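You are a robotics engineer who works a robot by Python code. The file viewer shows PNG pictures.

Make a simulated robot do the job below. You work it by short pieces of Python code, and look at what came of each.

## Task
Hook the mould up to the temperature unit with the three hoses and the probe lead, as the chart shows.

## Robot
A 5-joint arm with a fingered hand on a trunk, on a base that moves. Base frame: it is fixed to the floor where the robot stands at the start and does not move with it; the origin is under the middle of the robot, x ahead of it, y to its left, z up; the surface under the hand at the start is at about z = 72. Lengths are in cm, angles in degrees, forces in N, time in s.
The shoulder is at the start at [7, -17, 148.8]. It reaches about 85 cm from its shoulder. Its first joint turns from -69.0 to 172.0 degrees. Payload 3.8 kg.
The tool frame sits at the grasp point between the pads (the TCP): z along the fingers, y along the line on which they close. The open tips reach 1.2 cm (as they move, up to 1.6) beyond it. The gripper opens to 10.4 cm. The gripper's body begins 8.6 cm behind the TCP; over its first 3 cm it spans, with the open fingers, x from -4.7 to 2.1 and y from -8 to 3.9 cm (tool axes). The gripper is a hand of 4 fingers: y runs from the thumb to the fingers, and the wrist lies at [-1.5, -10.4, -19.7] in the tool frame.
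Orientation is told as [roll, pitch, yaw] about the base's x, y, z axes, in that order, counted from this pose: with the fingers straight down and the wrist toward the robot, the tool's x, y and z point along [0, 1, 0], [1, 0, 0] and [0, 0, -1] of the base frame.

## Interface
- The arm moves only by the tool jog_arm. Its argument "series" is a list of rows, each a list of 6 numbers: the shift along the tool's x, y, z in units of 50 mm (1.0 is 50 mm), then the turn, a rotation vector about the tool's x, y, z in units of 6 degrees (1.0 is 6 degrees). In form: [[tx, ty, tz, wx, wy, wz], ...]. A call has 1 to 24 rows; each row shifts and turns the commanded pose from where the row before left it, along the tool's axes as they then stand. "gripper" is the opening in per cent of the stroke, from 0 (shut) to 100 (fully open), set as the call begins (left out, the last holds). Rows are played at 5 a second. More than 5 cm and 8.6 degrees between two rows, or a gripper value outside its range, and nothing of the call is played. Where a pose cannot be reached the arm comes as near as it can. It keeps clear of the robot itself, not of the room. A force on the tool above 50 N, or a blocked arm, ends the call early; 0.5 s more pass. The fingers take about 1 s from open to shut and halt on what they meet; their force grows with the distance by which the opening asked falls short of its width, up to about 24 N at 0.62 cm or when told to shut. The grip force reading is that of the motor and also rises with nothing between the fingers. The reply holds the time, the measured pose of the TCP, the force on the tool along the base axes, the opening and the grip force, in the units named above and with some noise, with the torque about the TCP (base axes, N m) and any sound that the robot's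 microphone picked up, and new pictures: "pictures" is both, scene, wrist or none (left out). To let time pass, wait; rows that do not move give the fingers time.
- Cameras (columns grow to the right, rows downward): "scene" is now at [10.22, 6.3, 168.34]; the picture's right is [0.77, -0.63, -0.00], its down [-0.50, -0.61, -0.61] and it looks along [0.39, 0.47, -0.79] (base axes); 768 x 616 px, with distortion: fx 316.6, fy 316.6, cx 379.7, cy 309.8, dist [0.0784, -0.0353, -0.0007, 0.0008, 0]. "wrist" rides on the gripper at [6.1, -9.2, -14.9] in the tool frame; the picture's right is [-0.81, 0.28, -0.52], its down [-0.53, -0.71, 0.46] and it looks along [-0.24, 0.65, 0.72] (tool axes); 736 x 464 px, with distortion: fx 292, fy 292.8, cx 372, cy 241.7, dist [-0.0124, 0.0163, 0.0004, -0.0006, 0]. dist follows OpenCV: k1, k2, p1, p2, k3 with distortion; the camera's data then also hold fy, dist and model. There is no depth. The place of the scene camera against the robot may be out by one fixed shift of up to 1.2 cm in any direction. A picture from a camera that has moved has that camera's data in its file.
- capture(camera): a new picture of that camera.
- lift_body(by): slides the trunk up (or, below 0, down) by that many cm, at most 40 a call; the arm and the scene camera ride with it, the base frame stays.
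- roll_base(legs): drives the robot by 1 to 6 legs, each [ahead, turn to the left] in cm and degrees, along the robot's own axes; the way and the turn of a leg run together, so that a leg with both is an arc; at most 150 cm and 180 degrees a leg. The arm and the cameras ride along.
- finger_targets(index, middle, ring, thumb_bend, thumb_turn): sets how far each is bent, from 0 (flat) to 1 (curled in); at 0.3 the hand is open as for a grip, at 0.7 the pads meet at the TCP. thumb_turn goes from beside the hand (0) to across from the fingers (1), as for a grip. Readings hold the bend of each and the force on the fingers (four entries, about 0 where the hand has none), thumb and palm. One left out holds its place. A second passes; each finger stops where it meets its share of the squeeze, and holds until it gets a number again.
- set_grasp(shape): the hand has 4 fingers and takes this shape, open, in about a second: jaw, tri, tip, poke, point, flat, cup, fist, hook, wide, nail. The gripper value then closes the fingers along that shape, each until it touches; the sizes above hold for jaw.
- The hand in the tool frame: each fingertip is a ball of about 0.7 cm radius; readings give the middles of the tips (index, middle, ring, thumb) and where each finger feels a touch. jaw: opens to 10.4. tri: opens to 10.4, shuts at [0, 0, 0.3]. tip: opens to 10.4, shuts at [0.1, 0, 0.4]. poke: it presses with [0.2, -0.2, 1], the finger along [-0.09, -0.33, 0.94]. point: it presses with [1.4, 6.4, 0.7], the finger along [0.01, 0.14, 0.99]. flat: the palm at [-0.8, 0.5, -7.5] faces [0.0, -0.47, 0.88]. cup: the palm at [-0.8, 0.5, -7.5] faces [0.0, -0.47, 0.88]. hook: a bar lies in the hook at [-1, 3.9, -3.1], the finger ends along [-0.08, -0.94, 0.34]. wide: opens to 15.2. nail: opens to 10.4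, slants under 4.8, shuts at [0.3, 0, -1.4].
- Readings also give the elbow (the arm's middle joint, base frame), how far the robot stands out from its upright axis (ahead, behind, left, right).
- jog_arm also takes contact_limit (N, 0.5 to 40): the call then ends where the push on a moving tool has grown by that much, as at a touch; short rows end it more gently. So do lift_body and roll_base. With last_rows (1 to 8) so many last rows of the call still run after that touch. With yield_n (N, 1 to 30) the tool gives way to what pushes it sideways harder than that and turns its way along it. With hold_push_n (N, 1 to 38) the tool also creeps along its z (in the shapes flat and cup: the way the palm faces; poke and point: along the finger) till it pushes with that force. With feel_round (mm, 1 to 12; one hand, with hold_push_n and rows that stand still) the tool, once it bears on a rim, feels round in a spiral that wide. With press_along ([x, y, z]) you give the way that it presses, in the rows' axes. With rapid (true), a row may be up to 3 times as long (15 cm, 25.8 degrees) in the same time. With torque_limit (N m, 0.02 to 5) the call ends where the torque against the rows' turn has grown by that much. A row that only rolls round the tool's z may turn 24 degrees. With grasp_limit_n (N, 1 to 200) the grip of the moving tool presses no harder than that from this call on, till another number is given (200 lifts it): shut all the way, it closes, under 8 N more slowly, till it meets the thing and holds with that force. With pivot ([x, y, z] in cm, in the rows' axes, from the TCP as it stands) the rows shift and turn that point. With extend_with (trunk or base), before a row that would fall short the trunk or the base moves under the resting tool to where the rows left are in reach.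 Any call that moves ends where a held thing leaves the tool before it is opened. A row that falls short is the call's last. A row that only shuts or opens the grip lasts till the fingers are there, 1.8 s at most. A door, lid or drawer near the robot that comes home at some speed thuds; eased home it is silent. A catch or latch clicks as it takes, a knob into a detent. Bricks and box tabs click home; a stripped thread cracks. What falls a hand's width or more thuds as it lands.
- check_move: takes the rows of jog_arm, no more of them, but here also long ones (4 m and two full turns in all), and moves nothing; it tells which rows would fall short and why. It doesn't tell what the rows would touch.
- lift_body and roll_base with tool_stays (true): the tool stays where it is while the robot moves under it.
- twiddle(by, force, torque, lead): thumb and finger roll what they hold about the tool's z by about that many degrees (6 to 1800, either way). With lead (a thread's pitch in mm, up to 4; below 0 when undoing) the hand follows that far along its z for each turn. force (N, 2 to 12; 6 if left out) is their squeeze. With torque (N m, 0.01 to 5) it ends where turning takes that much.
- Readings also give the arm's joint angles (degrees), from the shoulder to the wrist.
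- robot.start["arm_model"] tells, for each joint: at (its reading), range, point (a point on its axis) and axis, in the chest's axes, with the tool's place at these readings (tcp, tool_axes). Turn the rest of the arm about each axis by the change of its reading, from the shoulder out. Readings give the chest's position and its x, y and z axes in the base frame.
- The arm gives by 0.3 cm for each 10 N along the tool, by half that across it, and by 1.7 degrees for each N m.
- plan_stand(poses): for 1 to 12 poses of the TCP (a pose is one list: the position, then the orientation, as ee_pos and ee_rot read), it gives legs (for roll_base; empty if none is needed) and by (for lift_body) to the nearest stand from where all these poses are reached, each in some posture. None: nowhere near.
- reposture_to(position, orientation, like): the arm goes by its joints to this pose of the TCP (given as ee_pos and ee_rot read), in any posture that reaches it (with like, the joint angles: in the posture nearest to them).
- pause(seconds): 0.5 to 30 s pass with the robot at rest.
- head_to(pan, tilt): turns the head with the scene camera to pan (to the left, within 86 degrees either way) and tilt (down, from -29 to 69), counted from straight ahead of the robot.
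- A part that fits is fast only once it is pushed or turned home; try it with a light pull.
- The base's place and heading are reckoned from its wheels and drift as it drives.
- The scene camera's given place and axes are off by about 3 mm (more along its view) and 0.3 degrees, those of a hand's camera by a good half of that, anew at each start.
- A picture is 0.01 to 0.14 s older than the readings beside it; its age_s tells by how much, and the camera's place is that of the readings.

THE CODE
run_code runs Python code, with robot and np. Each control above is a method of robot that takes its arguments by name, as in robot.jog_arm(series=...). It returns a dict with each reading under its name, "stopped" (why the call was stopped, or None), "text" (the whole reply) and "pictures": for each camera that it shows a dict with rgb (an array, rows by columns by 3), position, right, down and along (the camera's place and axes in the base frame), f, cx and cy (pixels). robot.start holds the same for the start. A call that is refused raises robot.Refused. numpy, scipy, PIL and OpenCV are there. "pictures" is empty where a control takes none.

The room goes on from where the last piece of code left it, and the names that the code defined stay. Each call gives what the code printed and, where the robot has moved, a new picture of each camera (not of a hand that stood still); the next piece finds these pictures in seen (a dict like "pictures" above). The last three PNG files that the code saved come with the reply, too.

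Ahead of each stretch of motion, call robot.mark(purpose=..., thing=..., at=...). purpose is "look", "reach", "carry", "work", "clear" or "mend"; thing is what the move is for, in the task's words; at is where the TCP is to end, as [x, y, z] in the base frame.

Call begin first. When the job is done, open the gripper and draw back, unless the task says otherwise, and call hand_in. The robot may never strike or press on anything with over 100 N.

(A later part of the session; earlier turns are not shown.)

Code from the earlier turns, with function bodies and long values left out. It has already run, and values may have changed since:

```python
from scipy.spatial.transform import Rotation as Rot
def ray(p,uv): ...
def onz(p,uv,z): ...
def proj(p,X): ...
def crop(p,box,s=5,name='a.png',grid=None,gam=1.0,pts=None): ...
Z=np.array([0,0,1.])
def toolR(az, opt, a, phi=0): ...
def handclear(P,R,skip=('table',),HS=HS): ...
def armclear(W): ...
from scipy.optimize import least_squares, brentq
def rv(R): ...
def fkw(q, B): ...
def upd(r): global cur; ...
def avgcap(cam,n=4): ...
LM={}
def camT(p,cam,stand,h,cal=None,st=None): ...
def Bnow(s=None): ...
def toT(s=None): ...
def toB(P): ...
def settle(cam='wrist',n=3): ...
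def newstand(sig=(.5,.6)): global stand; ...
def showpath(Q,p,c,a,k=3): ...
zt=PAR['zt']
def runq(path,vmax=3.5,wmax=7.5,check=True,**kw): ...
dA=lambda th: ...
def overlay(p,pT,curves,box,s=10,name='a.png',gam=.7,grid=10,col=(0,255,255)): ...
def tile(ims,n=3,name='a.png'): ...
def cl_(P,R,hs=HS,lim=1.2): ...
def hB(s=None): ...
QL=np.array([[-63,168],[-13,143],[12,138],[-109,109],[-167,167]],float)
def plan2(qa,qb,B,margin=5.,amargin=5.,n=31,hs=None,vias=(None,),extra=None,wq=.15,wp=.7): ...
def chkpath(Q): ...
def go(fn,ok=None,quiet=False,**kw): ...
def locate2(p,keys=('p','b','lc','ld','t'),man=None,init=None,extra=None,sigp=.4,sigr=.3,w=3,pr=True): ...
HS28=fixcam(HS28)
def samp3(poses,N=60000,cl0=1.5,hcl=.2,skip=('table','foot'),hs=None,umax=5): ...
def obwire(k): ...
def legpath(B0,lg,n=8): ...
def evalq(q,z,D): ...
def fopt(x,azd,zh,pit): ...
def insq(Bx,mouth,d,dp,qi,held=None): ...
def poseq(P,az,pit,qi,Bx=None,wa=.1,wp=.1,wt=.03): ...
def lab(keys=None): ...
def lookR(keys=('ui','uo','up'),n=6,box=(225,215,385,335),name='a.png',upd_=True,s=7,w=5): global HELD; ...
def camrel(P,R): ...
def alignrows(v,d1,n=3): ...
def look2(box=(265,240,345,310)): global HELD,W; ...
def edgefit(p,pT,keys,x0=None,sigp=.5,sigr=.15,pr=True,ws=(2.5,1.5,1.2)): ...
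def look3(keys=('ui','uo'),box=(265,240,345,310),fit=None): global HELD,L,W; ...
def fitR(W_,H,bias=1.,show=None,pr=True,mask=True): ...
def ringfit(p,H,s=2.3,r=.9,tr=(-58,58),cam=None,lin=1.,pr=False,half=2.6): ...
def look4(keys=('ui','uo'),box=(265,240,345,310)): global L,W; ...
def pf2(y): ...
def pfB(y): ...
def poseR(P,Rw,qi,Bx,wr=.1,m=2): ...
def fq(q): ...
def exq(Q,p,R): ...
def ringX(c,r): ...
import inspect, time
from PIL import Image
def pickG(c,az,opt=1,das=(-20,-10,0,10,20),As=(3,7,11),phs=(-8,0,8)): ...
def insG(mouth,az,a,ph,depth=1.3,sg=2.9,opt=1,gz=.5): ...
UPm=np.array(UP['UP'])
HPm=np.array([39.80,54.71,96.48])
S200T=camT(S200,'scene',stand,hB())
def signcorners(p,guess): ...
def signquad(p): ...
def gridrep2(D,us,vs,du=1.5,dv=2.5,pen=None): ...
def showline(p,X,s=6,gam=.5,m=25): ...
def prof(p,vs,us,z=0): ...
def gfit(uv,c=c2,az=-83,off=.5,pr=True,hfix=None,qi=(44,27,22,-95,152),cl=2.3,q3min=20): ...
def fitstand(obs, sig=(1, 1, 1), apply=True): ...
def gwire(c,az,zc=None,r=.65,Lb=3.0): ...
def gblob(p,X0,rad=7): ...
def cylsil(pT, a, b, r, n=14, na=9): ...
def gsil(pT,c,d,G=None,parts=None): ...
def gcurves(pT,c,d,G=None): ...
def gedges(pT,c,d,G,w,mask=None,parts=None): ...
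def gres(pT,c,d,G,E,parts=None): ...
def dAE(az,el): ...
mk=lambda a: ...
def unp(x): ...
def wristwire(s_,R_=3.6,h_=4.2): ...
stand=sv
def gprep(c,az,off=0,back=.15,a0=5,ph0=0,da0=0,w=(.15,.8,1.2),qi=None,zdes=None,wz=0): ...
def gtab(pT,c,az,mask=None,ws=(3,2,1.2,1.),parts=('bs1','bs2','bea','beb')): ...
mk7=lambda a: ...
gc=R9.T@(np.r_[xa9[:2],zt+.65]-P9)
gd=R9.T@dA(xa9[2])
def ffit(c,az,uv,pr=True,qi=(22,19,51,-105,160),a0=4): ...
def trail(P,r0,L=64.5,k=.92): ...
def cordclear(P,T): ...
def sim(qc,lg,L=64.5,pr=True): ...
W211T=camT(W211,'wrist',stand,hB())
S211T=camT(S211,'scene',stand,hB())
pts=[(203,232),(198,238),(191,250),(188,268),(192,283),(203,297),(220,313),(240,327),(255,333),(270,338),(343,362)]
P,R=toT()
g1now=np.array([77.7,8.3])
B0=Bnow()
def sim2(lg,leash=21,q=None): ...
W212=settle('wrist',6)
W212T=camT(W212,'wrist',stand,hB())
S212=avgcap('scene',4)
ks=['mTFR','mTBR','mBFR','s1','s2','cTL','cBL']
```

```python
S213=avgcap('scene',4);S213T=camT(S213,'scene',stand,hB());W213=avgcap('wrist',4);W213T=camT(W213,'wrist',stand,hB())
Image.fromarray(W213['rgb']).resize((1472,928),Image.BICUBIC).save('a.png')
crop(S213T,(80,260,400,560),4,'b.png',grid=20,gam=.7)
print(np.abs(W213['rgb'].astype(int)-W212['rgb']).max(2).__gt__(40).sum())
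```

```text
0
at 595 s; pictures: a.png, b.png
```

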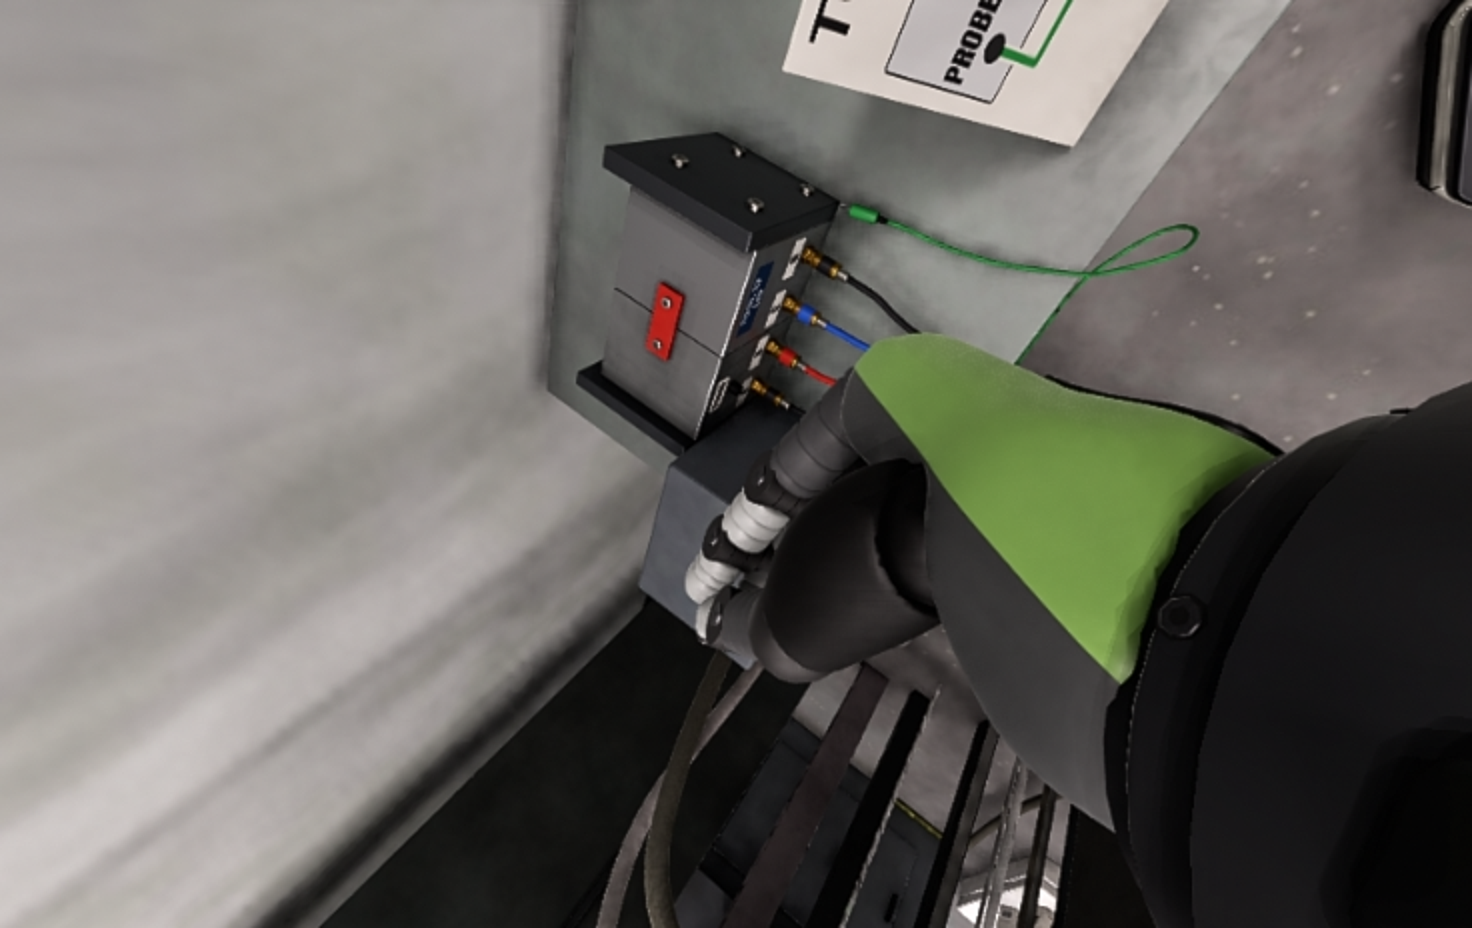

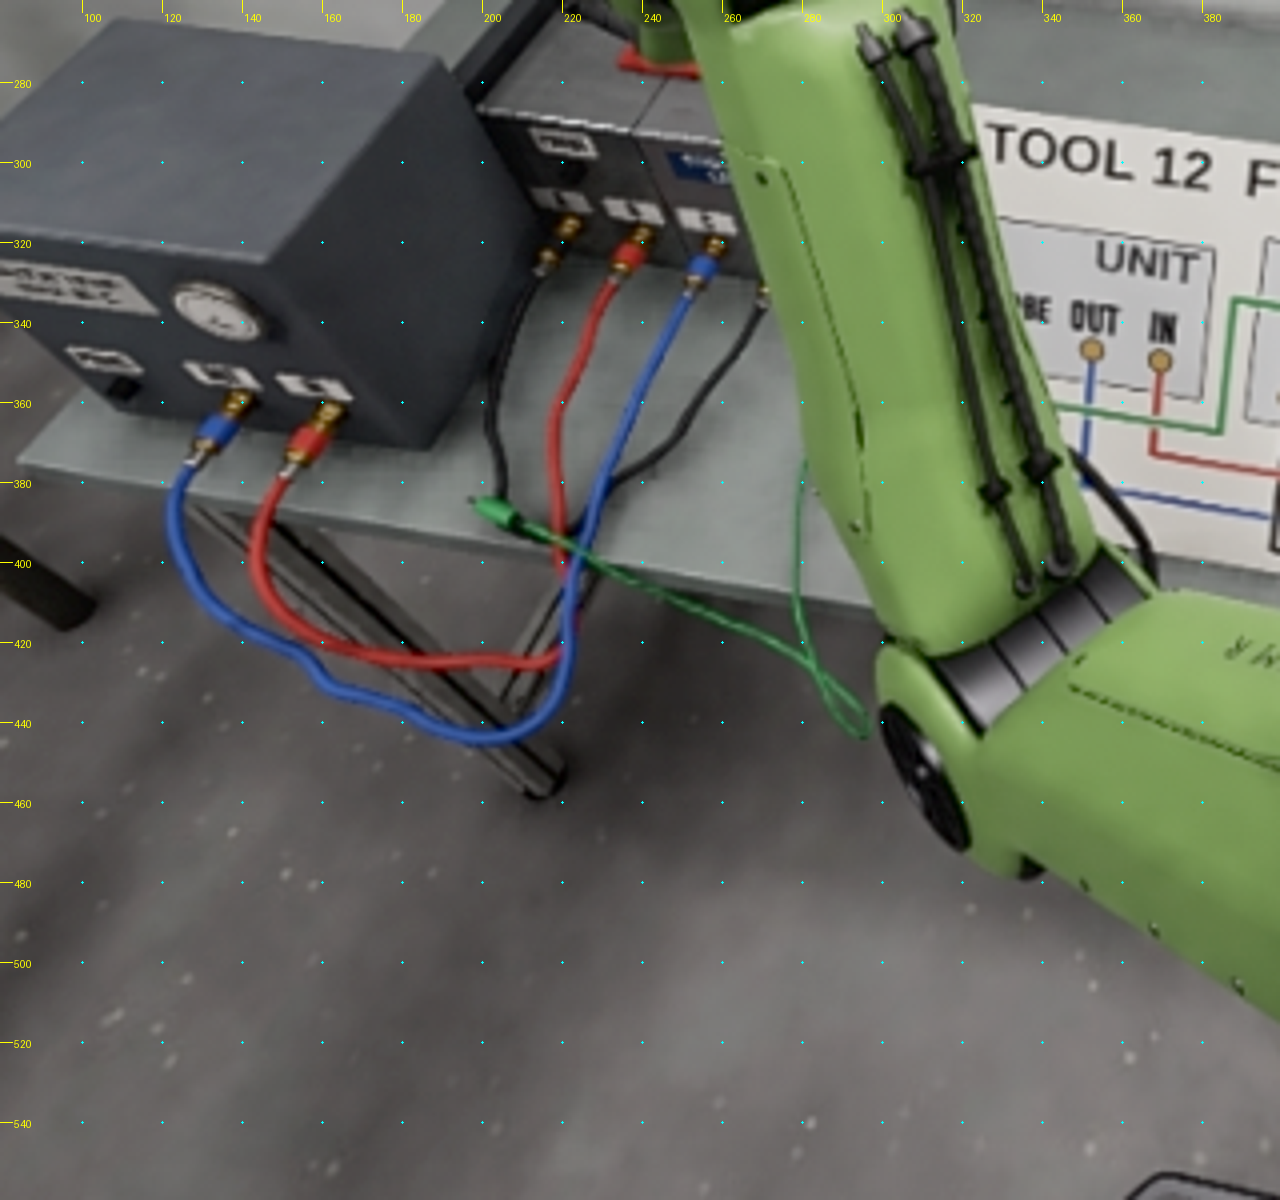

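```python
HELD=None
ow=dict(mTFR=(375.4,115.8),mTBR=(301.9,72.3),mBFR=(419.3,99.8),s1=(328.2,171.8),s2=(332.6,150.2))
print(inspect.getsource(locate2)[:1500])
ks=['HA','HB','HC','pTL','pTR','pBL','pBR','seamF','uiH','uoH','upH']
ims=[]
S213=avgcap('scene',10);S213T=camT(S213,'scene',stand,hB())
overlay(S213T,S213T,lab(),np.array((80,270,280,400)),7,'a.png')
obs=[(W212,'wrist',LM[k],np.array(uv)) for k,uv in ow.items()];fitstand(obs,sig=(2,2,1.5))
S213T=camT(S213,'scene',stand,hB());W212T=camT(W212,'wrist',stand,hB())
overlay(S213T,S213T,lab(),np.array((80,270,280,400)),7,'b.png');print(Bnow())
```

```text
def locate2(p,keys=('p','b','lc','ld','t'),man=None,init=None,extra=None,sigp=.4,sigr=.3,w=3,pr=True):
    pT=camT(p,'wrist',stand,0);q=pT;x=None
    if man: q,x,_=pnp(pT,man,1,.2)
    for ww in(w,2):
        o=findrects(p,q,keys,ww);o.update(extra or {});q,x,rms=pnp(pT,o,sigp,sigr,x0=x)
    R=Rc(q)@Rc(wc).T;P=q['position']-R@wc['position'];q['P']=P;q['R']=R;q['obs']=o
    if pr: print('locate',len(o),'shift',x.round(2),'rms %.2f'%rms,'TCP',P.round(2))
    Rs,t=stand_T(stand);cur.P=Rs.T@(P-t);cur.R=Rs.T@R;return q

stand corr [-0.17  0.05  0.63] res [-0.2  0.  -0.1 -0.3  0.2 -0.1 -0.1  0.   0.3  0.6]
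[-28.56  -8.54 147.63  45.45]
at 595 s; pictures: a.png, b.png
```

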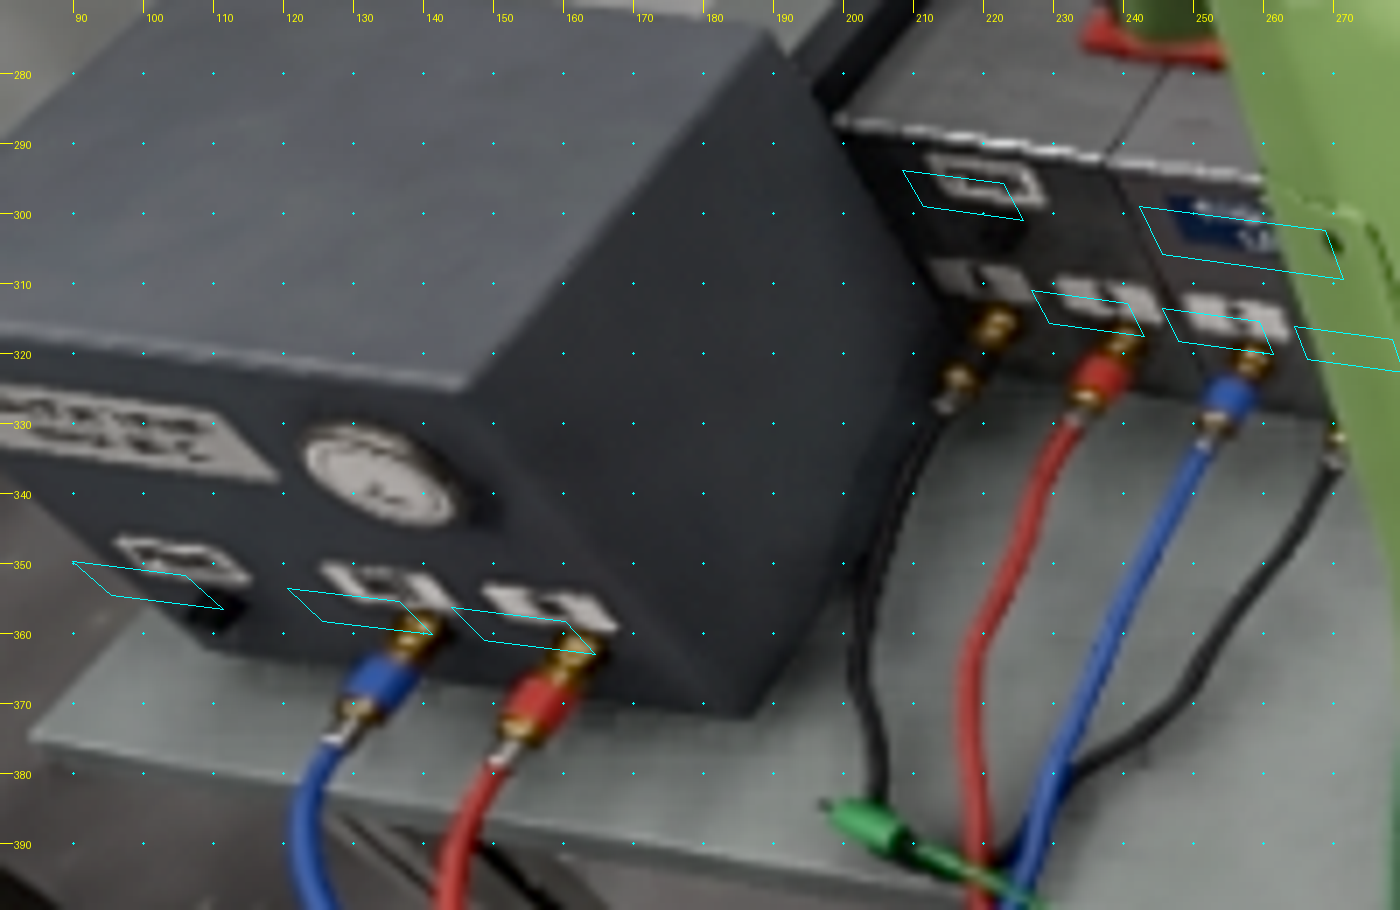

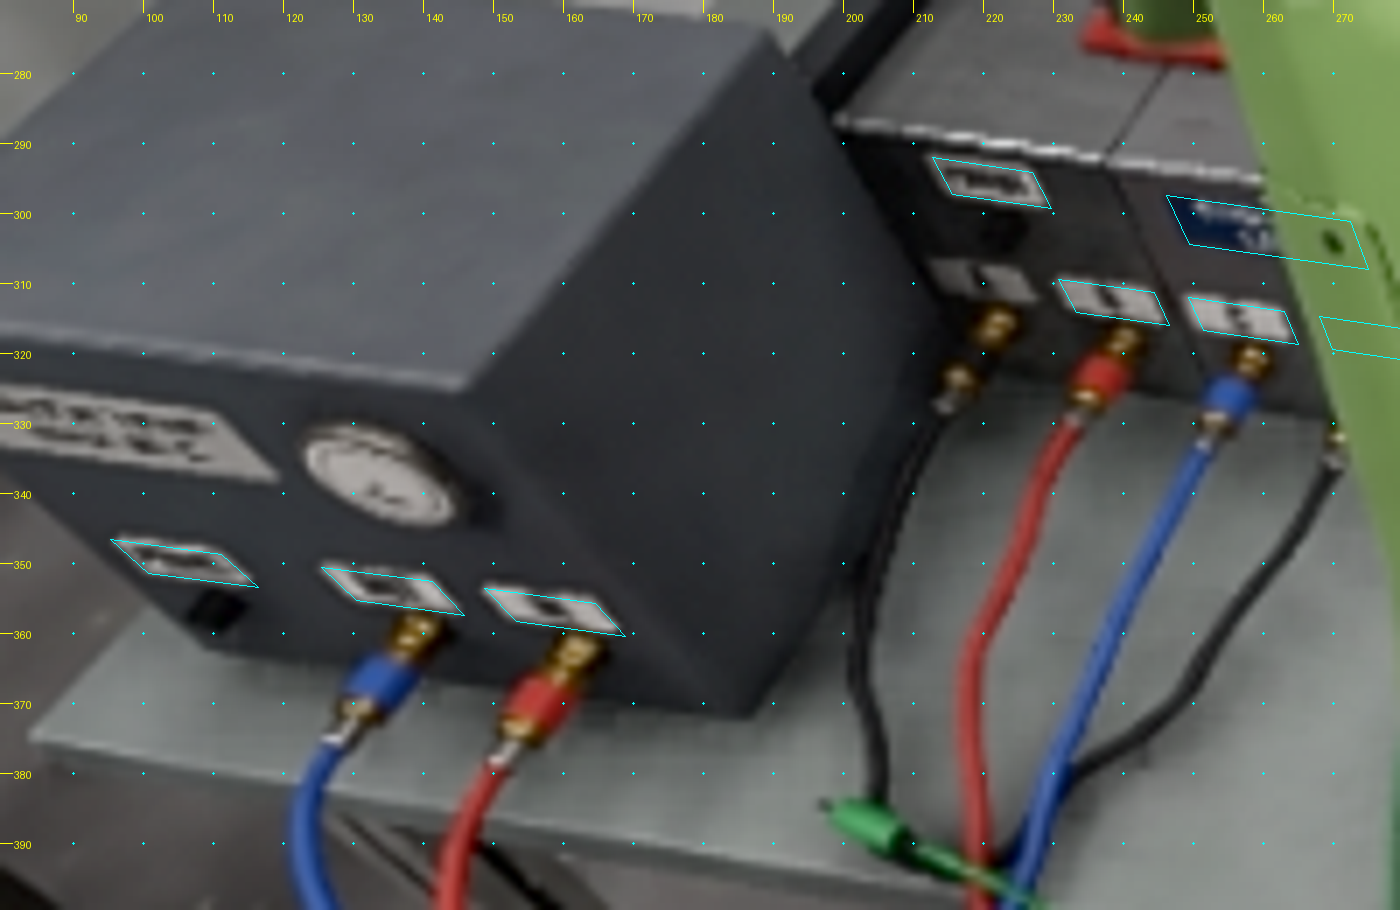

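```python
crop(S213T,(185,365,245,415),18,'a.png',grid=5,gam=.6)
for z in(85.8,86.8,87.8):
    X=[onz(S213T,np.array(uv,float),z) for uv in([196.5,384.5],[199.8,385.5],[203.3,387.2],[207,389],[210.5,391],[219,394.5],[224.5,397.5])];print(z,np.round(X,1)[:,:2].tolist())
print('black now',[onz(S213T,np.array(uv,float),zt+.5).round(1)[:2].tolist() for uv in([203,355],[202,365],[204,375],[205,383],[223,391],[232,381],[240,376])])
b=(345,385,425,440);crop(S200T,b,13,'b.png',grid=10,gam=.6)
print('black before',[onz(S200T,np.array(uv,float),zt+.5).round(1)[:2].tolist() for uv in([354,385],[358,400],[361,411],[368,418],[376,419],[385,412])])
print('edge',[onz(S213T,np.array(uv,float),zt).round(1)[:2].tolist() for uv in([190,391.5],[210,395])])
```

```text
85.8 [[18.9, 55.1], [18.8, 54.0], [18.4, 52.8], [18.1, 51.5], [17.7, 50.2], [17.1, 47.4], [16.6, 45.5]]
86.8 [[18.5, 54.3], [18.3, 53.3], [18.0, 52.1], [17.7, 50.8], [17.3, 49.6], [16.7, 46.8], [16.2, 44.9]]
87.8 [[18.0, 53.6], [17.9, 52.6], [17.6, 51.4], [17.3, 50.1], [16.9, 48.9], [16.3, 46.2], [15.8, 44.3]]
black now [[28.3, 58.8], [25.0, 57.2], [22.1, 54.8], [19.8, 53.2], [18.4, 47.0], [21.6, 46.1], [23.5, 44.7]]
black before [[25.5, 55.6], [21.5, 53.3], [18.7, 51.7], [17.3, 49.4], [17.5, 47.4], [19.8, 45.5]]
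edge [[16.9, 56.1], [16.9, 50.2]]
at 595 s; pictures: a.png, b.png
```

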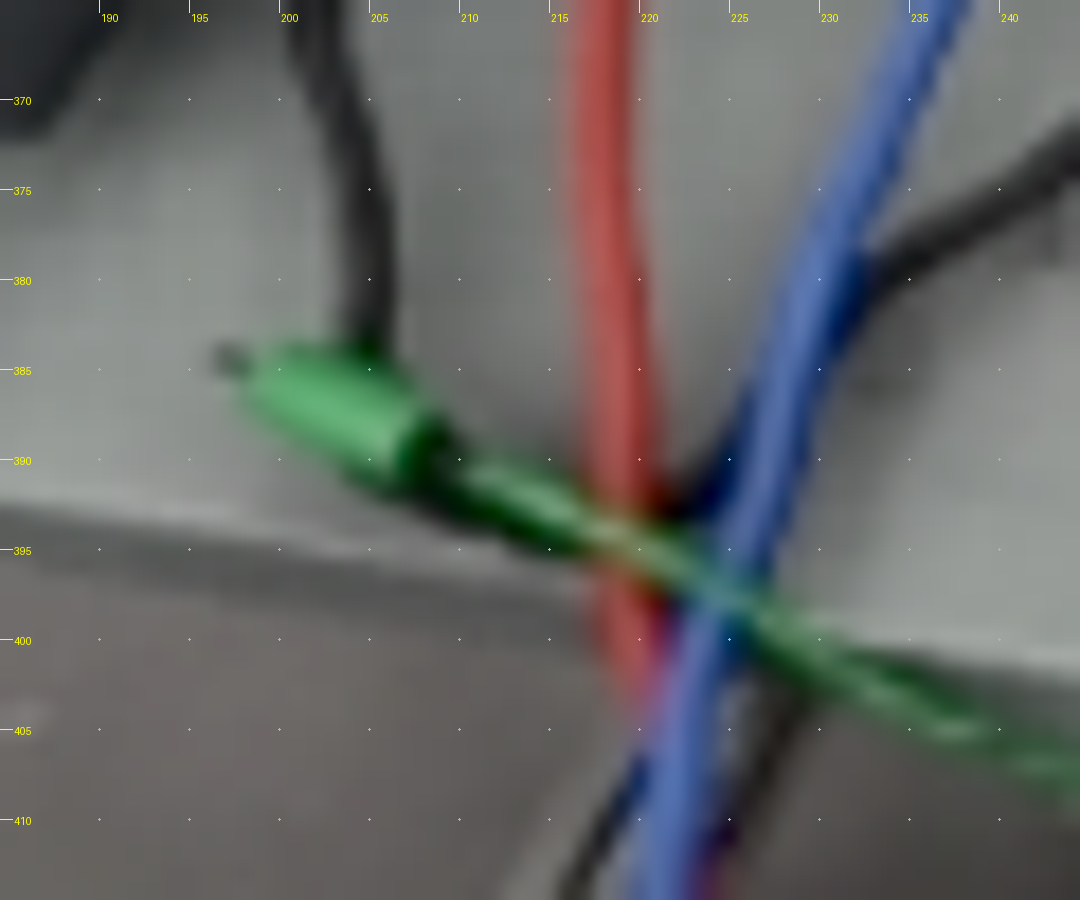

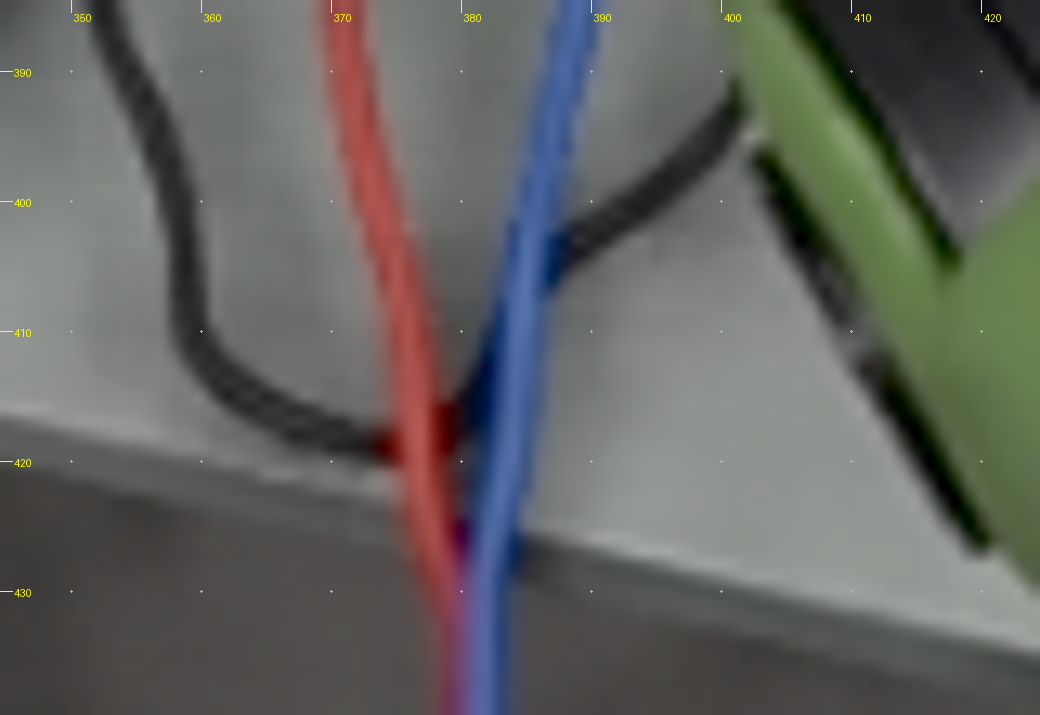

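```python
def airfit(c,d,B,a0=7,ph0=-5,qi=(0,20,90,-60,60),gp=(0,0,.2),pr=True,zfree=False,wph=.15,wda=.5,wa=.8):
    az=np.degrees(np.arctan2(d[1],d[0]));el=np.degrees(np.arcsin(d[2]))
    def Rof(x): 
        l=np.cross(Z,dA(az));return Rot.from_rotvec(-l*np.radians(el)).as_matrix()@toolR(az+x[5],1,x[6],x[7])
    def f(x):
        Rw=Rof(x);P=np.array(c)-Rw@np.array(gp);p,R,W,_=fkw(x[:5],[B[0],B[1],x[8],B[3]])
        return np.r_[20*(p-P),400*rv(R@Rw.T),wda*x[5],wa*(x[6]-a0),wph*(x[7]-ph0),(.03 if zfree else 20)*(x[8]-B[2]),3*max(0,x[8]-147.6),3*np.clip(QL[:,0]+2-x[:5],0,None),3*np.clip(x[:5]-QL[:,1]+2,0,None)]
    s=least_squares(f,np.r_[qi,0,a0,ph0,B[2]]);x=s.x;p,R,W,_=fkw(x[:5],[B[0],B[1],x[8],B[3]])
    if pr: print(np.round(B,1),'q',x[:5].round(0),'da %.1f a %.1f phi %.1f z %.1f'%tuple(x[5:]),'arm %.1f'%armclear(W[None])[0],cl_(p,R,HS28,2),'cost %.1f'%s.cost)
    return x
HELD=dict(tip=np.array([2.95,0,.55]),d=np.array([.993,0,.12]),opt=1)
def insfitG(m,az,uv,ph,h=None,z=None,dps=(-5,1.4),pr=True):
    def f(x):
        e=[[5*max(0,x[0]-147.6),0 if h is None else 10*(x[1]-h),0 if z is None else 10*(x[0]-z)]]
        for k,dp in enumerate(dps):
            q=x[2+5*k:7+5*k];p,R,W,_=fkw(q,[uv[0],uv[1],x[0],x[1]]);d=dA(az);z_=R[:,2]-d*(R[:,2]@d);phi=np.degrees(np.arctan2(z_@np.cross(Z,d),-z_[2]))
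            e+=[20*(p+R@HELD['tip']-m-d*dp),400*(R@HELD['d']-d),[.15*(phi-ph)*(1 if k else .3)],.5*np.clip(QL[:,0]+6-q,0,None),.5*np.clip(q-QL[:,1]+6,0,None),[max(0,3-armclear(W[None])[0]),4*max(0,.7-handclear(p,R,('table','foot','probe'),HS28))]]
        return np.concatenate(e)
    s=least_squares(f,np.r_[143,85 if m[1]>70 else 55,np.tile([30,15,55,-90,150],len(dps))]);x=s.x;o=[]
    for k in range(len(dps)):
        p,R,W,_=fkw(x[2+5*k:7+5*k],[uv[0],uv[1],x[0],x[1]]);d=dA(az);z_=R[:,2]-d*(R[:,2]@d);o.append((x[2+5*k:7+5*k].round(0).tolist(),round(np.degrees(np.arctan2(z_@np.cross(Z,d),-z_[2])))))
    if pr: print(np.round(uv,1),'z %.1f h %.1f'%tuple(x[:2]),o,'cost %.1f'%s.cost,cl_(p,R,HS28,1.5))
    return x
cg=np.array([18.0,52.1,86.7])
for h in(48,52,56):
    insfitG(HPm,0,(-26,33),22,h=h)
    for qi in((0,20,90,-60,60),(-20,40,100,-30,90)):
        airfit(cg,dA(78),[-26,33,146,h],qi=qi);airfit(cg,dA(78),[-26,33,146,h],qi=qi,zfree=True)
```

```text
[-26  33] z 145.1 h 48.0 [([25.0, 11.0, 75.0, -103.0, 137.0], 28), ([36.0, 14.0, 56.0, -95.0, 133.0], 27)] cost 0.3 {'mould': (1.1, [0.9, 2.2, 0.4]), 'probe': (0.5, [0.9, 2.2, 0.4])}
[-26  33 146  48] q [  3.   7.  86. -78.  64.] da 0.6 a 7.5 phi 26.1 z 146.0 arm 7.3 {'table': (-0.3, [-0.9, 2.2, 0.4]), 'hoseC': (0.3, [-2.8, 2.2, -5.2])} cost 11.0
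[-26  33 146  48] q [   5.    8.  114. -107.   63.] da 0.7 a 7.6 phi 23.8 z 130.9 arm 7.5 {'table': (-0.3, [-0.9, 2.2, 0.4]), 'hoseC': (0.4, [-2.7, 2.0, -3.8])} cost 9.6
[-26  33 146  48] q [  3.   7.  86. -78.  64.] da 0.6 a 7.5 phi 26.1 z 146.0 arm 7.3 {'table': (-0.3, [-0.9, 2.2, 0.4]), 'hoseC': (0.3, [-2.8, 2.2, -5.2])} cost 11.0
[-26  33 146  48] q [   5.    8.  114. -107.   63.] da 0.7 a 7.6 phi 23.8 z 130.9 arm 7.5 {'table': (-0.3, [-0.9, 2.2, 0.4]), 'hoseC': (0.4, [-2.7, 2.0, -3.8])} cost 9.6
[-26  33] z 146.6 h 52.0 [([24.0, 14.0, 73.0, -103.0, 139.0], 24), ([35.0, 17.0, 53.0, -94.0, 135.0], 23)] cost 0.0 {'mould': (1.1, [0.9, 2.2, 0.4]), 'probe': (0.5, [0.9, 2.2, 0.4])}
[-26  33 146  52] q [ -1.  10.  89. -77.  68.] da 0.6 a 7.4 phi 23.6 z 146.0 arm 7.5 {'table': (-0.3, [-0.9, 2.2, 0.4]), 'hoseC': (0.4, [-2.7, 2.0, -3.8])} cost 9.3
[-26  33 146  52] q [   2.   13.  118. -107.   68.] da 0.7 a 7.5 phi 20.1 z 130.3 arm 8.0 {'table': (-0.1, [-0.9, 2.2, 0.4]), 'hoseC': (0.5, [-2.7, 2.0, -3.8])} cost 7.3
[-26  33 146  52] q [ -1.  10.  89. -77.  68.] da 0.6 a 7.4 phi 23.6 z 146.0 arm 7.5 {'table': (-0.3, [-0.9, 2.2, 0.4]), 'hoseC': (0.4, [-2.7, 2.0, -3.8])} cost 9.3
[-26  33 146  52] q [   2.   13.  118. -107.   68.] da 0.7 a 7.5 phi 20.1 z 130.3 arm 8.0 {'table': (-0.1, [-0.9, 2.2, 0.4]), 'hoseC': (0.5, [-2.7, 2.0, -3.8])} cost 7.3
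[-26  33] z 147.6 h 56.0 [([23.0, 17.0, 70.0, -104.0, 141.0], 20), ([34.0, 21.0, 50.0, -95.0, 136.0], 19)] cost 0.2 {'mould': (1.1, [0.9, 2.2, 0.4]), 'probe': (0.6, [0.9, 2.2, 0.4])}
[-26  33 146  56] q [ -4.  13.  92. -76.  73.] da 0.5 a 7.3 phi 21.3 z 146.0 arm 7.8 {'table': (-0.2, [-0.9, 2.2, 0.4]), 'hoseC': (0.4, [-2.7, 2.0, -3.8])} cost 7.8
[-26  33 146  56] q [  -2.   17.  122. -107.   73.] da 0.6 a 7.4 phi 16.5 z 129.8 arm 8.5 {'table': (-0.0, [-0.9, 2.2, 0.4]), 'hoseC': (0.5, [-2.7, 2.0, -3.8])} cost 5.4
[-26  33 146  56] q [ -4.  13.  92. -76.  73.] da 0.5 a 7.3 phi 21.3 z 146.0 arm 7.8 {'table': (-0.2, [-0.9, 2.2, 0.4]), 'hoseC': (0.4, [-2.7, 2.0, -3.8])} cost 7.8
[-26  33 146  56] q [  -2.   17.  122. -107.   73.] da 0.6 a 7.4 phi 16.5 z 129.8 arm 8.5 {'table': (-0.0, [-0.9, 2.2, 0.4]), 'hoseC': (0.5, [-2.7, 2.0, -3.8])} cost 5.4
at 595 s; pictures: none, as the robot has not moved
```

```python
poses=[(cg-toolR(78+da,1,a,ph)@np.array([0,0,.2]),toolR(78+da,1,a,ph),(da,a,ph)) for da in(0,) for a in(6,) for ph in(-15,-8,0,5)]
D4=samp3(poses,N=300000,hcl=0,skip=('table','foot','hoseC'),hs=HS28,umax=0)
print(len(D4));gridrep2(D4,range(-39,-5,4),range(-10,50,10),du=2,dv=5,pen=lambda D:.1*abs(D[:,13]+5))
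D5=samp3([insG(HPm,0,6,ph)+((0,6,ph),) for ph in(12,16,20,25,30)],N=200000,hcl=.1,skip=('table','foot','probe'),hs=HS28,umax=0)
print('P');gridrep2(D5,range(-39,-5,4),range(-10,50,10),du=2,dv=5)
```

```text
38013
      | v=-10                            | v=0                              | v=10                             | v=20                             | v=30                             | v=40                             
u -39 | h113 z119 m26 c13.8 d 0 f-8 q  89| h112 z139 m26 c13.8 d 0 f-8 q 107| h100 z142 m34 c13.8 d 0 f-8 q 115| h102 z148 m37 c13.8 d 0 f-8 q 129| h 98 z145 m23 c13.8 d 0 f-8 q 137| h 82 z137 m21 c13.8 d 0 f-8 q 129
u -35 | h110 z118 m 8 c13.8 d 0 f-8 q  93| h113 z140 m28 c13.8 d 0 f-8 q 110| h101 z142 m32 c13.8 d 0 f-8 q 117| h102 z145 m37 c13.8 d 0 f-8 q 124| h 99 z143 m29 c13.8 d 0 f-8 q 132| h 73 z132 m18 c13.8 d 0 f-8 q 119
u -31 | h122 z139 m13 c13.8 d 0 f-8 q 110| h119 z146 m19 c13.8 d 0 f-8 q 118| h110 z146 m36 c13.8 d 0 f-8 q 124| h 98 z140 m21 c13.8 d 0 f-8 q 130| h 95 z137 m16 c13.8 d 0 f-8 q 141| h 82 z132 m 9 c13.8 d 0 f-8 q 142
u -27 | h120 z139 m31 c13.8 d 0 f-8 q 115| h108 z128 m 9 c13.8 d 0 f-8 q 105| h113 z144 m25 c13.8 d 0 f-8 q 126| h114 z147 m20 c13.8 d 0 f-8 q 147| h120 z146 m12 c13.8 d 0 f-8 q 155| h 91 z134 m11 c13.8 d 0 f-8 q 143
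u -23 | h127 z143 m14 c13.8 d 0 f-8 q 119| h122 z144 m30 c13.8 d 0 f-8 q 123| h118 z148 m28 c13.8 d 0 f-8 q 134| h118 z145 m19 c13.8 d 0 f-8 q 148| h101 z135 m 8 c13.2 d 0 f-8 q 145| h 89 z135 m10 c10.2 d 0 f 0 q 134
u -19 | h122 z133 m15 c13.8 d 0 f-8 q 113| h120 z145 m23 c13.8 d 0 f-8 q 129| h114 z140 m 9 c11.0 d 0 f-8 q 132| h124 z147 m16 c13.7 d 0 f-8 q 151| h119 z142 m13 c13.3 d 0 f-8 q 154| h 96 z137 m 8 c10.6 d 0 f 5 q 143
u -15 | h125 z143 m21 c13.8 d 0 f-8 q 126| h123 z145 m14 c13.4 d 0 f-8 q 135| h119 z143 m10 c12.1 d 0 f-8 q 137| h125 z147 m16 c13.6 d 0 f-8 q 151| h124 z141 m 9 c12.7 d 0 f-8 q 157| h104 z134 m 0 c9.4 d 0 f 5 q 153
u -11 | h126 z134 m 8 c11.7 d 0 f-8 q 120| h127 z147 m18 c13.8 d 0 f-8 q 137| h125 z145 m11 c13.1 d 0 f-8 q 141| h129 z148 m16 c13.6 d 0 f-8 q 150| h119 z140 m 8 c10.3 d 0 f 0 q 152|                                  
u  -7 |                                  | h115 z140 m10 c6.9 d 0 f 5 q 122| h113 z141 m 4 c5.7 d 0 f 5 q 132| h114 z140 m 5 c6.2 d 0 f 5 q 140| h116 z137 m 5 c6.6 d 0 f 5 q 151|                                  
P
      | v=-10                            | v=0                              | v=10                             | v=20                             | v=30                             | v=40                             
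u -39 |                                  |                                  |                                  | h 72 z118 m 7 c7.7 d 0 f30 q 121| h 71 z134 m12 c5.4 d 0 f12 q 123| h 63 z138 m14 c5.4 d 0 f12 q 122
u -35 |                                  |                                  | h 97 z119 m 2 c6.9 d 0 f25 q 126| h 78 z132 m 8 c5.4 d 0 f12 q 128| h 64 z137 m 9 c5.4 d 0 f12 q 127| h 55 z140 m12 c5.4 d 0 f12 q 122
u -31 |                                  |                                  | h 80 z129 m 7 c6.2 d 0 f20 q 135| h 80 z135 m 9 c5.4 d 0 f12 q 132| h 64 z144 m16 c5.4 d 0 f12 q 131| h 55 z145 m11 c5.4 d 0 f12 q 128
u -27 |                                  | h 88 z120 m 7 c7.7 d 0 f30 q 140| h 81 z135 m10 c5.8 d 0 f16 q 140| h 72 z148 m12 c5.4 d 0 f12 q 141| h 62 z147 m10 c5.4 d 0 f12 q 137| h 49 z147 m15 c6.2 d 0 f20 q 129
u -23 |                                  | h 81 z128 m 6 c6.9 d 0 f25 q 146| h 83 z138 m 9 c5.4 d 0 f12 q 142| h 74 z144 m12 c5.4 d 0 f12 q 142| h 67 z147 m 8 c5.4 d 0 f12 q 142| h 46 z148 m10 c6.9 d 0 f25 q 133
u -19 | h 99 z120 m 5 c7.7 d 0 f30 q 148| h 82 z131 m10 c6.9 d 0 f25 q 149| h 81 z145 m13 c5.4 d 0 f12 q 151| h 76 z147 m13 c5.4 d 0 f12 q 147| h 55 z147 m 9 c6.9 d 0 f25 q 141| h 47 z148 m 4 c6.2 d 0 f20 q 133
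u -15 | h 95 z121 m 6 c7.7 d 0 f30 q 152| h 83 z138 m12 c6.2 d 0 f20 q 154| h 83 z146 m13 c5.4 d 0 f12 q 154| h 62 z147 m17 c7.7 d 0 f30 q 148| h 57 z148 m 6 c6.9 d 0 f25 q 145| h 40 z146 m 2 c7.7 d 0 f30 q 132
u -11 | h 88 z131 m 9 c6.9 d 0 f25 q 158| h 83 z143 m 8 c5.8 d 0 f16 q 158| h 83 z147 m10 c5.4 d 0 f12 q 157| h 73 z148 m 5 c5.7 d 0 f16 q 154| h 61 z148 m 2 c6.9 d 0 f25 q 149|                                  
u  -7 | h 94 z132 m 7 c6.2 d 0 f20 q 159| h 86 z134 m 8 c6.9 d 0 f25 q 159| h 73 z147 m 8 c6.9 d 0 f25 q 159|                                  |                                  |
at 595 s; pictures: none, as the robot has not moved
```

```python
def joint(uv0,h0,php=-3,phi=18,fixuv=0.,pr=True,c=cg,az=78):
    def f(x):
        u_,v_,h=x[:3];e=[fixuv*(x[:2]-uv0)]
        Rw=toolR(az+x[10],1,x[11],x[12]);p,R,W,_=fkw(x[5:10],[u_,v_,x[3],h]);e+=[20*(p+Rw@[0,0,.2]-c),400*rv(R@Rw.T),[.5*x[10],.8*(x[11]-7),.2*(x[12]-php)],.5*np.clip(QL[:,0]+6-x[5:10],0,None),.5*np.clip(x[5:10]-QL[:,1]+6,0,None),[5*max(0,x[3]-143),5*max(0,x[4]-147.5),.05*(x[4]-x[3]-8)]]
        for k,dp in enumerate((-5,1.4)):
            q=x[13+5*k:18+5*k];p,R,W,_=fkw(q,[u_,v_,x[4],h]);d=dA(0);z_=R[:,2]-d*(R[:,2]@d);ph=np.degrees(np.arctan2(z_@np.cross(Z,d),-z_[2]))
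            e+=[20*(p+R@HELD['tip']-HPm-d*dp),400*(R@HELD['d']-d),[.15*(ph-phi)*(1 if k else .3)],.5*np.clip(QL[:,0]+6-q,0,None),.5*np.clip(q-QL[:,1]+6,0,None),[max(0,3-armclear(W[None])[0]),4*max(0,.7-handclear(p,R,('table','foot','probe'),HS28))]]
        return np.concatenate(e)
    s=least_squares(f,np.r_[uv0,h0,133,138,0,30,90,-70,100,0,7,0,np.tile([40,25,45,-95,140],2)]);x=s.x
    p,R,W,_=fkw(x[18:],[x[0],x[1],x[4],x[2]]);d=dA(0);z_=R[:,2]-d*(R[:,2]@d)
    print('B',x[:3].round(1),'z',x[3:5].round(1),'pick q',x[5:10].round(0),x[10:13].round(1),'ins',x[13:18].round(0),x[18:].round(0),'phi %.0f'%np.degrees(np.arctan2(z_@np.cross(Z,d),-z_[2])),'cost %.1f'%s.cost);return x
for uv in((-30,10),(-30,18),(-34,24),(-35,32),(-26,8),(-26,16),(-22,6),(-38,32)): joint(np.array(uv,float),80,fixuv=1)
joint(np.array([-30,18.]),80,fixuv=.02);
```

```text
B [-28.3  11.6  76.3] z [129.8 133.2] pick q [  16.   23.   95. -103.   86.] [ 0.8  7.3 14.2] ins [  53.   28.   42. -110.  145.] [ 66.  32.  15. -89. 139.] phi 25 cost 17.4
B [-29.3  18.9  72.6] z [130.4 140. ] pick q [   7.   25.  106. -103.   86.] [ 0.7  7.3 11.3] ins [  43.   27.   45. -107.  144.] [ 58.  31.  16. -86. 138.] phi 20 cost 7.3
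B [-33.   24.9  67.6] z [128.4 139.5] pick q [   4.   29.  111. -103.   83.] [0.7 7.3 6.8] ins [  42.   28.   48. -107.  139.] [ 58.  32.  16. -85. 132.] phi 21 cost 5.2
B [-34.8  32.3  62.6] z [126.4 142.2] pick q [  -2.   33.  120. -103.   82.] [0.4 7.2 1.7] ins [  37.   28.   50. -104.  135.] [ 54.  32.  18. -82. 128.] phi 19 cost 0.9
B [-25.    9.2  78.6] z [130.9 135.5] pick q [  17.   21.   94. -103.   88.] [ 0.7  7.3 16.6] ins [  51.   26.   40. -109.  149.] [ 64.  31.  15. -89. 143.] phi 23 cost 14.9
B [-25.9  16.6  75.6] z [131.9 142.5] pick q [   6.   23.  105. -103.   89.] [ 0.7  7.3 13.8] ins [  42.   25.   43. -106.  148.] [ 55.  30.  17. -86. 142.] phi 18 cost 7.3
B [-21.5   6.9  81.4] z [131.8 137.5] pick q [  17.   19.   93. -103.   92.] [ 0.7  7.2 18.7] ins [  50.   25.   39. -108.  153.] [ 62.  30.  15. -89. 147.] phi 22 cost 14.2
B [-36.6  32.7  60.5] z [125.2 138.7] pick q [   1.   33.  118. -103.   79.] [0.4 7.2 1.1] ins [  41.   29.   51. -106.  132.] [ 59.  32.  17. -83. 125.] phi 22 cost 3.3
B [-37.7  44.1  52.5] z [129. 142.] pick q [-12.  38. 120. -89.  81.] [ 0.   7.  -2.6] ins [  34.   29.   56. -103.  126.] [ 52.  31.  23. -82. 120.] phi 19 cost 0.2
at 595 s; pictures: none, as the robot has not moved
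```

```python
xj=joint(np.array([-35.,34.5]),62,fixuv=2)
Sj=xj[:3];qp=xj[5:10];B0=Bnow();hs=HS28
e=Sj[:2]-B0[:2];hd=np.degrees(np.arctan2(e[1],e[0]))
lg=[[0,round(hd-B0[3],1)],[round(np.linalg.norm(e),1),0],[0,round(Sj[2]-hd,1)]];Dp=legpath(B0,lg,10)
P,RR,c,a=evalq(qp,B0[2],Dp);print(lg,c.round(0),a.min(),P[::10].round(0))
Q,p,c,a=plan2(cur.q,qp,B0,margin=6,amargin=5,hs=HS28);showpath(Q,p,c,a);print(chkpath(Q))
for uv in((-35,34.5),):
    for c_ in((28,31),(30,32),(32,32)): print(c_,[(az,round(ffit(c_,az,uv,False,qi=(22,10,60,-100,140),a0=2)[0],1)) for az in(20,10,0,-10,-20)])
    ffit((30,32),0,uv,qi=(22,10,60,-100,140),a0=2)
for uv in((-35,34.5),(-32,40),(-30,42),(-33,46)): insfitG(UPm,1.58,uv,0,dps=(-4,1.4))
```

```text
B [-35.   34.5  61. ] z [125.8 143.1] pick q [  -4.   35.  122. -103.   82.] [0.3 7.1 0.3] ins [  36.   28.   51. -103.  134.] [ 53.  31.  18. -81. 127.] phi 19 cost 0.4
[[0, 53.1], [43.5, 0], [0, -37.6]] [ 2.  5.  5.  3.  1.  4.  9. 14. 19. 23. 23. 22. 20. 18. 17. 17. 18. 18. 19. 20. 20. 17. 15. 12. 10.  8.  6.  4.  3.  3.  6.] 13.917347321414837 [[ 27.  -6. 109.]
 [  3.  38. 109.]
 [ -4.  81. 109.]
 [ 18.  52. 109.]]
    [  36.  -11.  122. -104.  145.] [ 21.   29.9 138.1] hand 26.6 arm 24.4
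    [  32.   -6.  125. -106.  139.] [ 22.   26.6 134.9] hand 23.6 arm 24.0
    [  28.   -1.  128. -107.  132.] [ 22.8  23.2 131.9] hand 20.0 arm 22.3
    [  23.    4.  130. -107.  126.] [ 23.6  19.8 128.9] hand 17.0 arm 20.3
    [  19.    9.  131. -107.  120.] [ 24.3  16.4 125.8] hand 14.1 arm 19.0
    [  15.   14.  132. -107.  113.] [ 25.   12.8 122.8] hand 11.4 arm 18.4
    [  11.   19.  131. -107.  107.] [ 25.5   9.2 119.9] hand 10.0 arm 18.5
    [   7.   24.  130. -107.  101.] [ 26.1   5.5 117. ] hand 9.5 arm 19.2
    [   3.   28.  128. -106.   95.] [ 26.5   1.8 114.2] hand 7.7 arm 19.1
    [  -0.   32.  125. -105.   88.] [ 26.9  -1.9 111.4] hand 6.0 arm 18.2
    [  -4.   35.  122. -103.   82.] [ 27.2  -5.8 108.8] hand 2.3 arm 16.9
every row is in reach
(28, 31) [(20, 0.0), (10, 0.0), (0, 0.0), (-10, 0.0), (-20, 0.0)]
(30, 32) [(20, 0.0), (10, 0.0), (0, 0.0), (-10, 0.0), (-20, 0.5)]
(32, 32) [(20, 0.0), (10, 0.0), (0, 0.0), (-10, 1.0), (-20, 4.8)]
[30 32] 0 [-35.  34.] q [ 21.  32.  40. -87. 128.] z 145.0 h 55.8 da 0.0 a 2.0 phi 0.0 arm 8.9 hand 2.5 cost 0.0
[-35.   34.5] z 141.6 h 86.1 [([40.0, 23.0, 35.0, -104.0, 158.0], 7), ([49.0, 28.0, 18.0, -90.0, 153.0], 11)] cost 1.6 {'unit': (0.7, [6.2, -9.4, -15.4])}
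[-32  40] z 147.4 h 87.8 [([33.0, 22.0, 35.0, -103.0, 161.0], 0), ([41.0, 26.0, 18.0, -90.0, 156.0], 3)] cost 0.1 {'unit': (1.1, [0.9, 2.2, 0.4])}
[-30  42] z 147.6 h 78.3 [([21.0, 15.0, 62.0, -105.0, 162.0], 13), ([29.0, 18.0, 47.0, -99.0, 157.0], 11)] cost 1.9 {'unit': (0.7, [6.2, -9.4, -15.4])}
[-33  46] z 147.6 h 74.8 [([19.0, 16.0, 65.0, -105.0, 158.0], 13), ([27.0, 20.0, 50.0, -99.0, 154.0], 11)] cost 1.8 {'unit': (0.8, [6.2, -9.4, -15.4])}
at 595 s; pictures: scene, wrist
```

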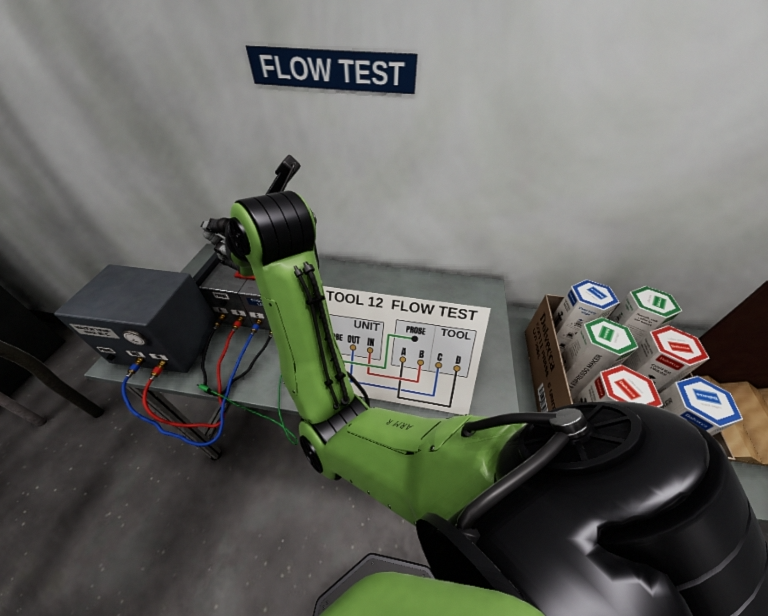

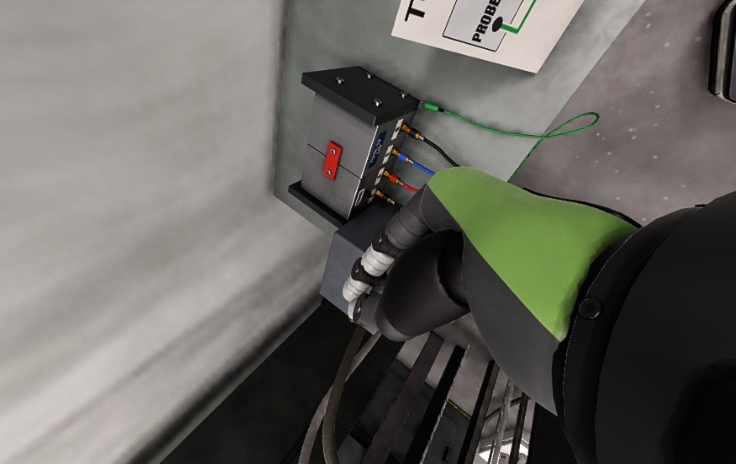

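```python
qm=Q[20];P,RR,c,a=evalq(qm,B0[2],Dp);print(qm.round(0),c.min(),a.min(),P[::10].round(0));assert c.min()>6
robot.mark(purpose='mend',thing='dropped green probe lead plug',at=toB(cg+[0,0,.2]).round(1).tolist())
r=runq(Q[:21],3.5,7.5,gripper=30,grasp_limit_n=8)
r=go('roll_base',legs=[[float(a_),float(b_)] for a_,b_ in lg]);newstand();print(Bnow(),toT()[0])
```

```text
[   8.   22.  130. -107.  103.] 7.422499672477929 16.402944405967688 [[ 26.   7. 118.]
 [ -8.  44. 118.]
 [-15.  87. 118.]
 [ 13.  64. 118.]]
rows 11
stopped None; time_s 597.8; ee_pos [23.88, 10.54, 117.81]; ee_rot [36.2, 15.5, -26.8]; force [-1.0, 0.8, 0.6]; torque [0.01, 0.0, -0.01]
finger_gap 3.17; gripper_force 0.1; finger forces [0.1, 0.1, 0.1, 0.0, 0.0, 0.1]
fingertips [[0.93, 2.33, 0.41], [-0.88, 2.31, 0.42], [-2.46, -0.72, -5.47], [0.02, -2.29, 0.27]]
joint angles [8.3, 22.2, 0.0, 130.3, 0.0, -106.7, 102.8]; chest position [-26.94, -14.57, 147.58]; 
  >> joints allow a turn about the tool's z of: [0.0, -20.0]
q err [-0.18 -0.01 -0.17  0.38 -0.03]
[roll_base] stopped None; time_s 604.7; ee_pos [1.36, 63.96, 117.86]; ee_rot [36.4, 15.6, -11.5]; force [0.0, -0.6, -0.5]; torque [0.02, -0.02, 0.0]
finger_gap 3.17; gripper_force 0.0; finger forces [0.1, 0.0, 0.0, 0.0, 0.1, 0.1]
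fingertips [[0.93, 2.33, 0.41], [-0.88, 2.31, 0.42], [-2.46, -0.72, -5.47], [0.02, -2.29, 0.27]]
joint angles [8.3, 22.2, 0.0, 130.5, 0.0, -106.7, 102.9]; chest position [-40.95, 26.26, 147.54]; 
[-34.86  34.34 147.54  60.83] [ 13.67  63.6  117.86]
at 605 s; pictures: scene, wrist
```

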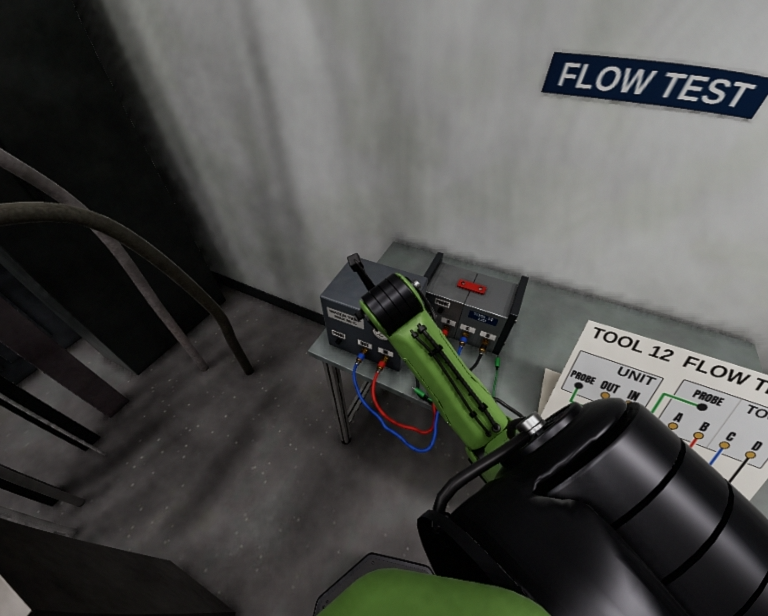

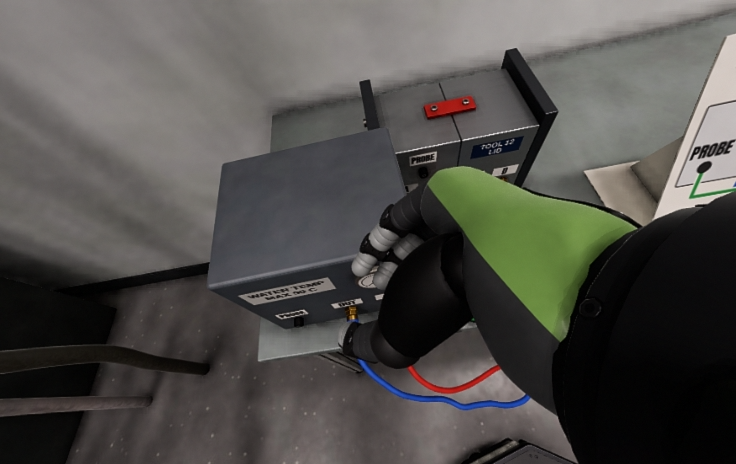

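```python
W214=settle('wrist',6);W214T=camT(W214,'wrist',stand,hB());S214=avgcap('scene',10);S214T=camT(S214,'scene',stand,hB())
im1=overlay(W214T,W214T,lab(['p','t','ld']),np.array((400,125,530,190)),7,None);im2=overlay(W214T,W214T,lab(['up','uo']),np.array((260,280,390,345)),7,None)
im3=overlay(S214T,S214T,lab(),np.array((400,280,530,345)),7,None);im4=crop(S214T,(400,375,450,410),14,None,grid=5,gam=.6)
tile([im1,im2,im3,im4],2);
```

```text
at 605 s; pictures: a.png
```

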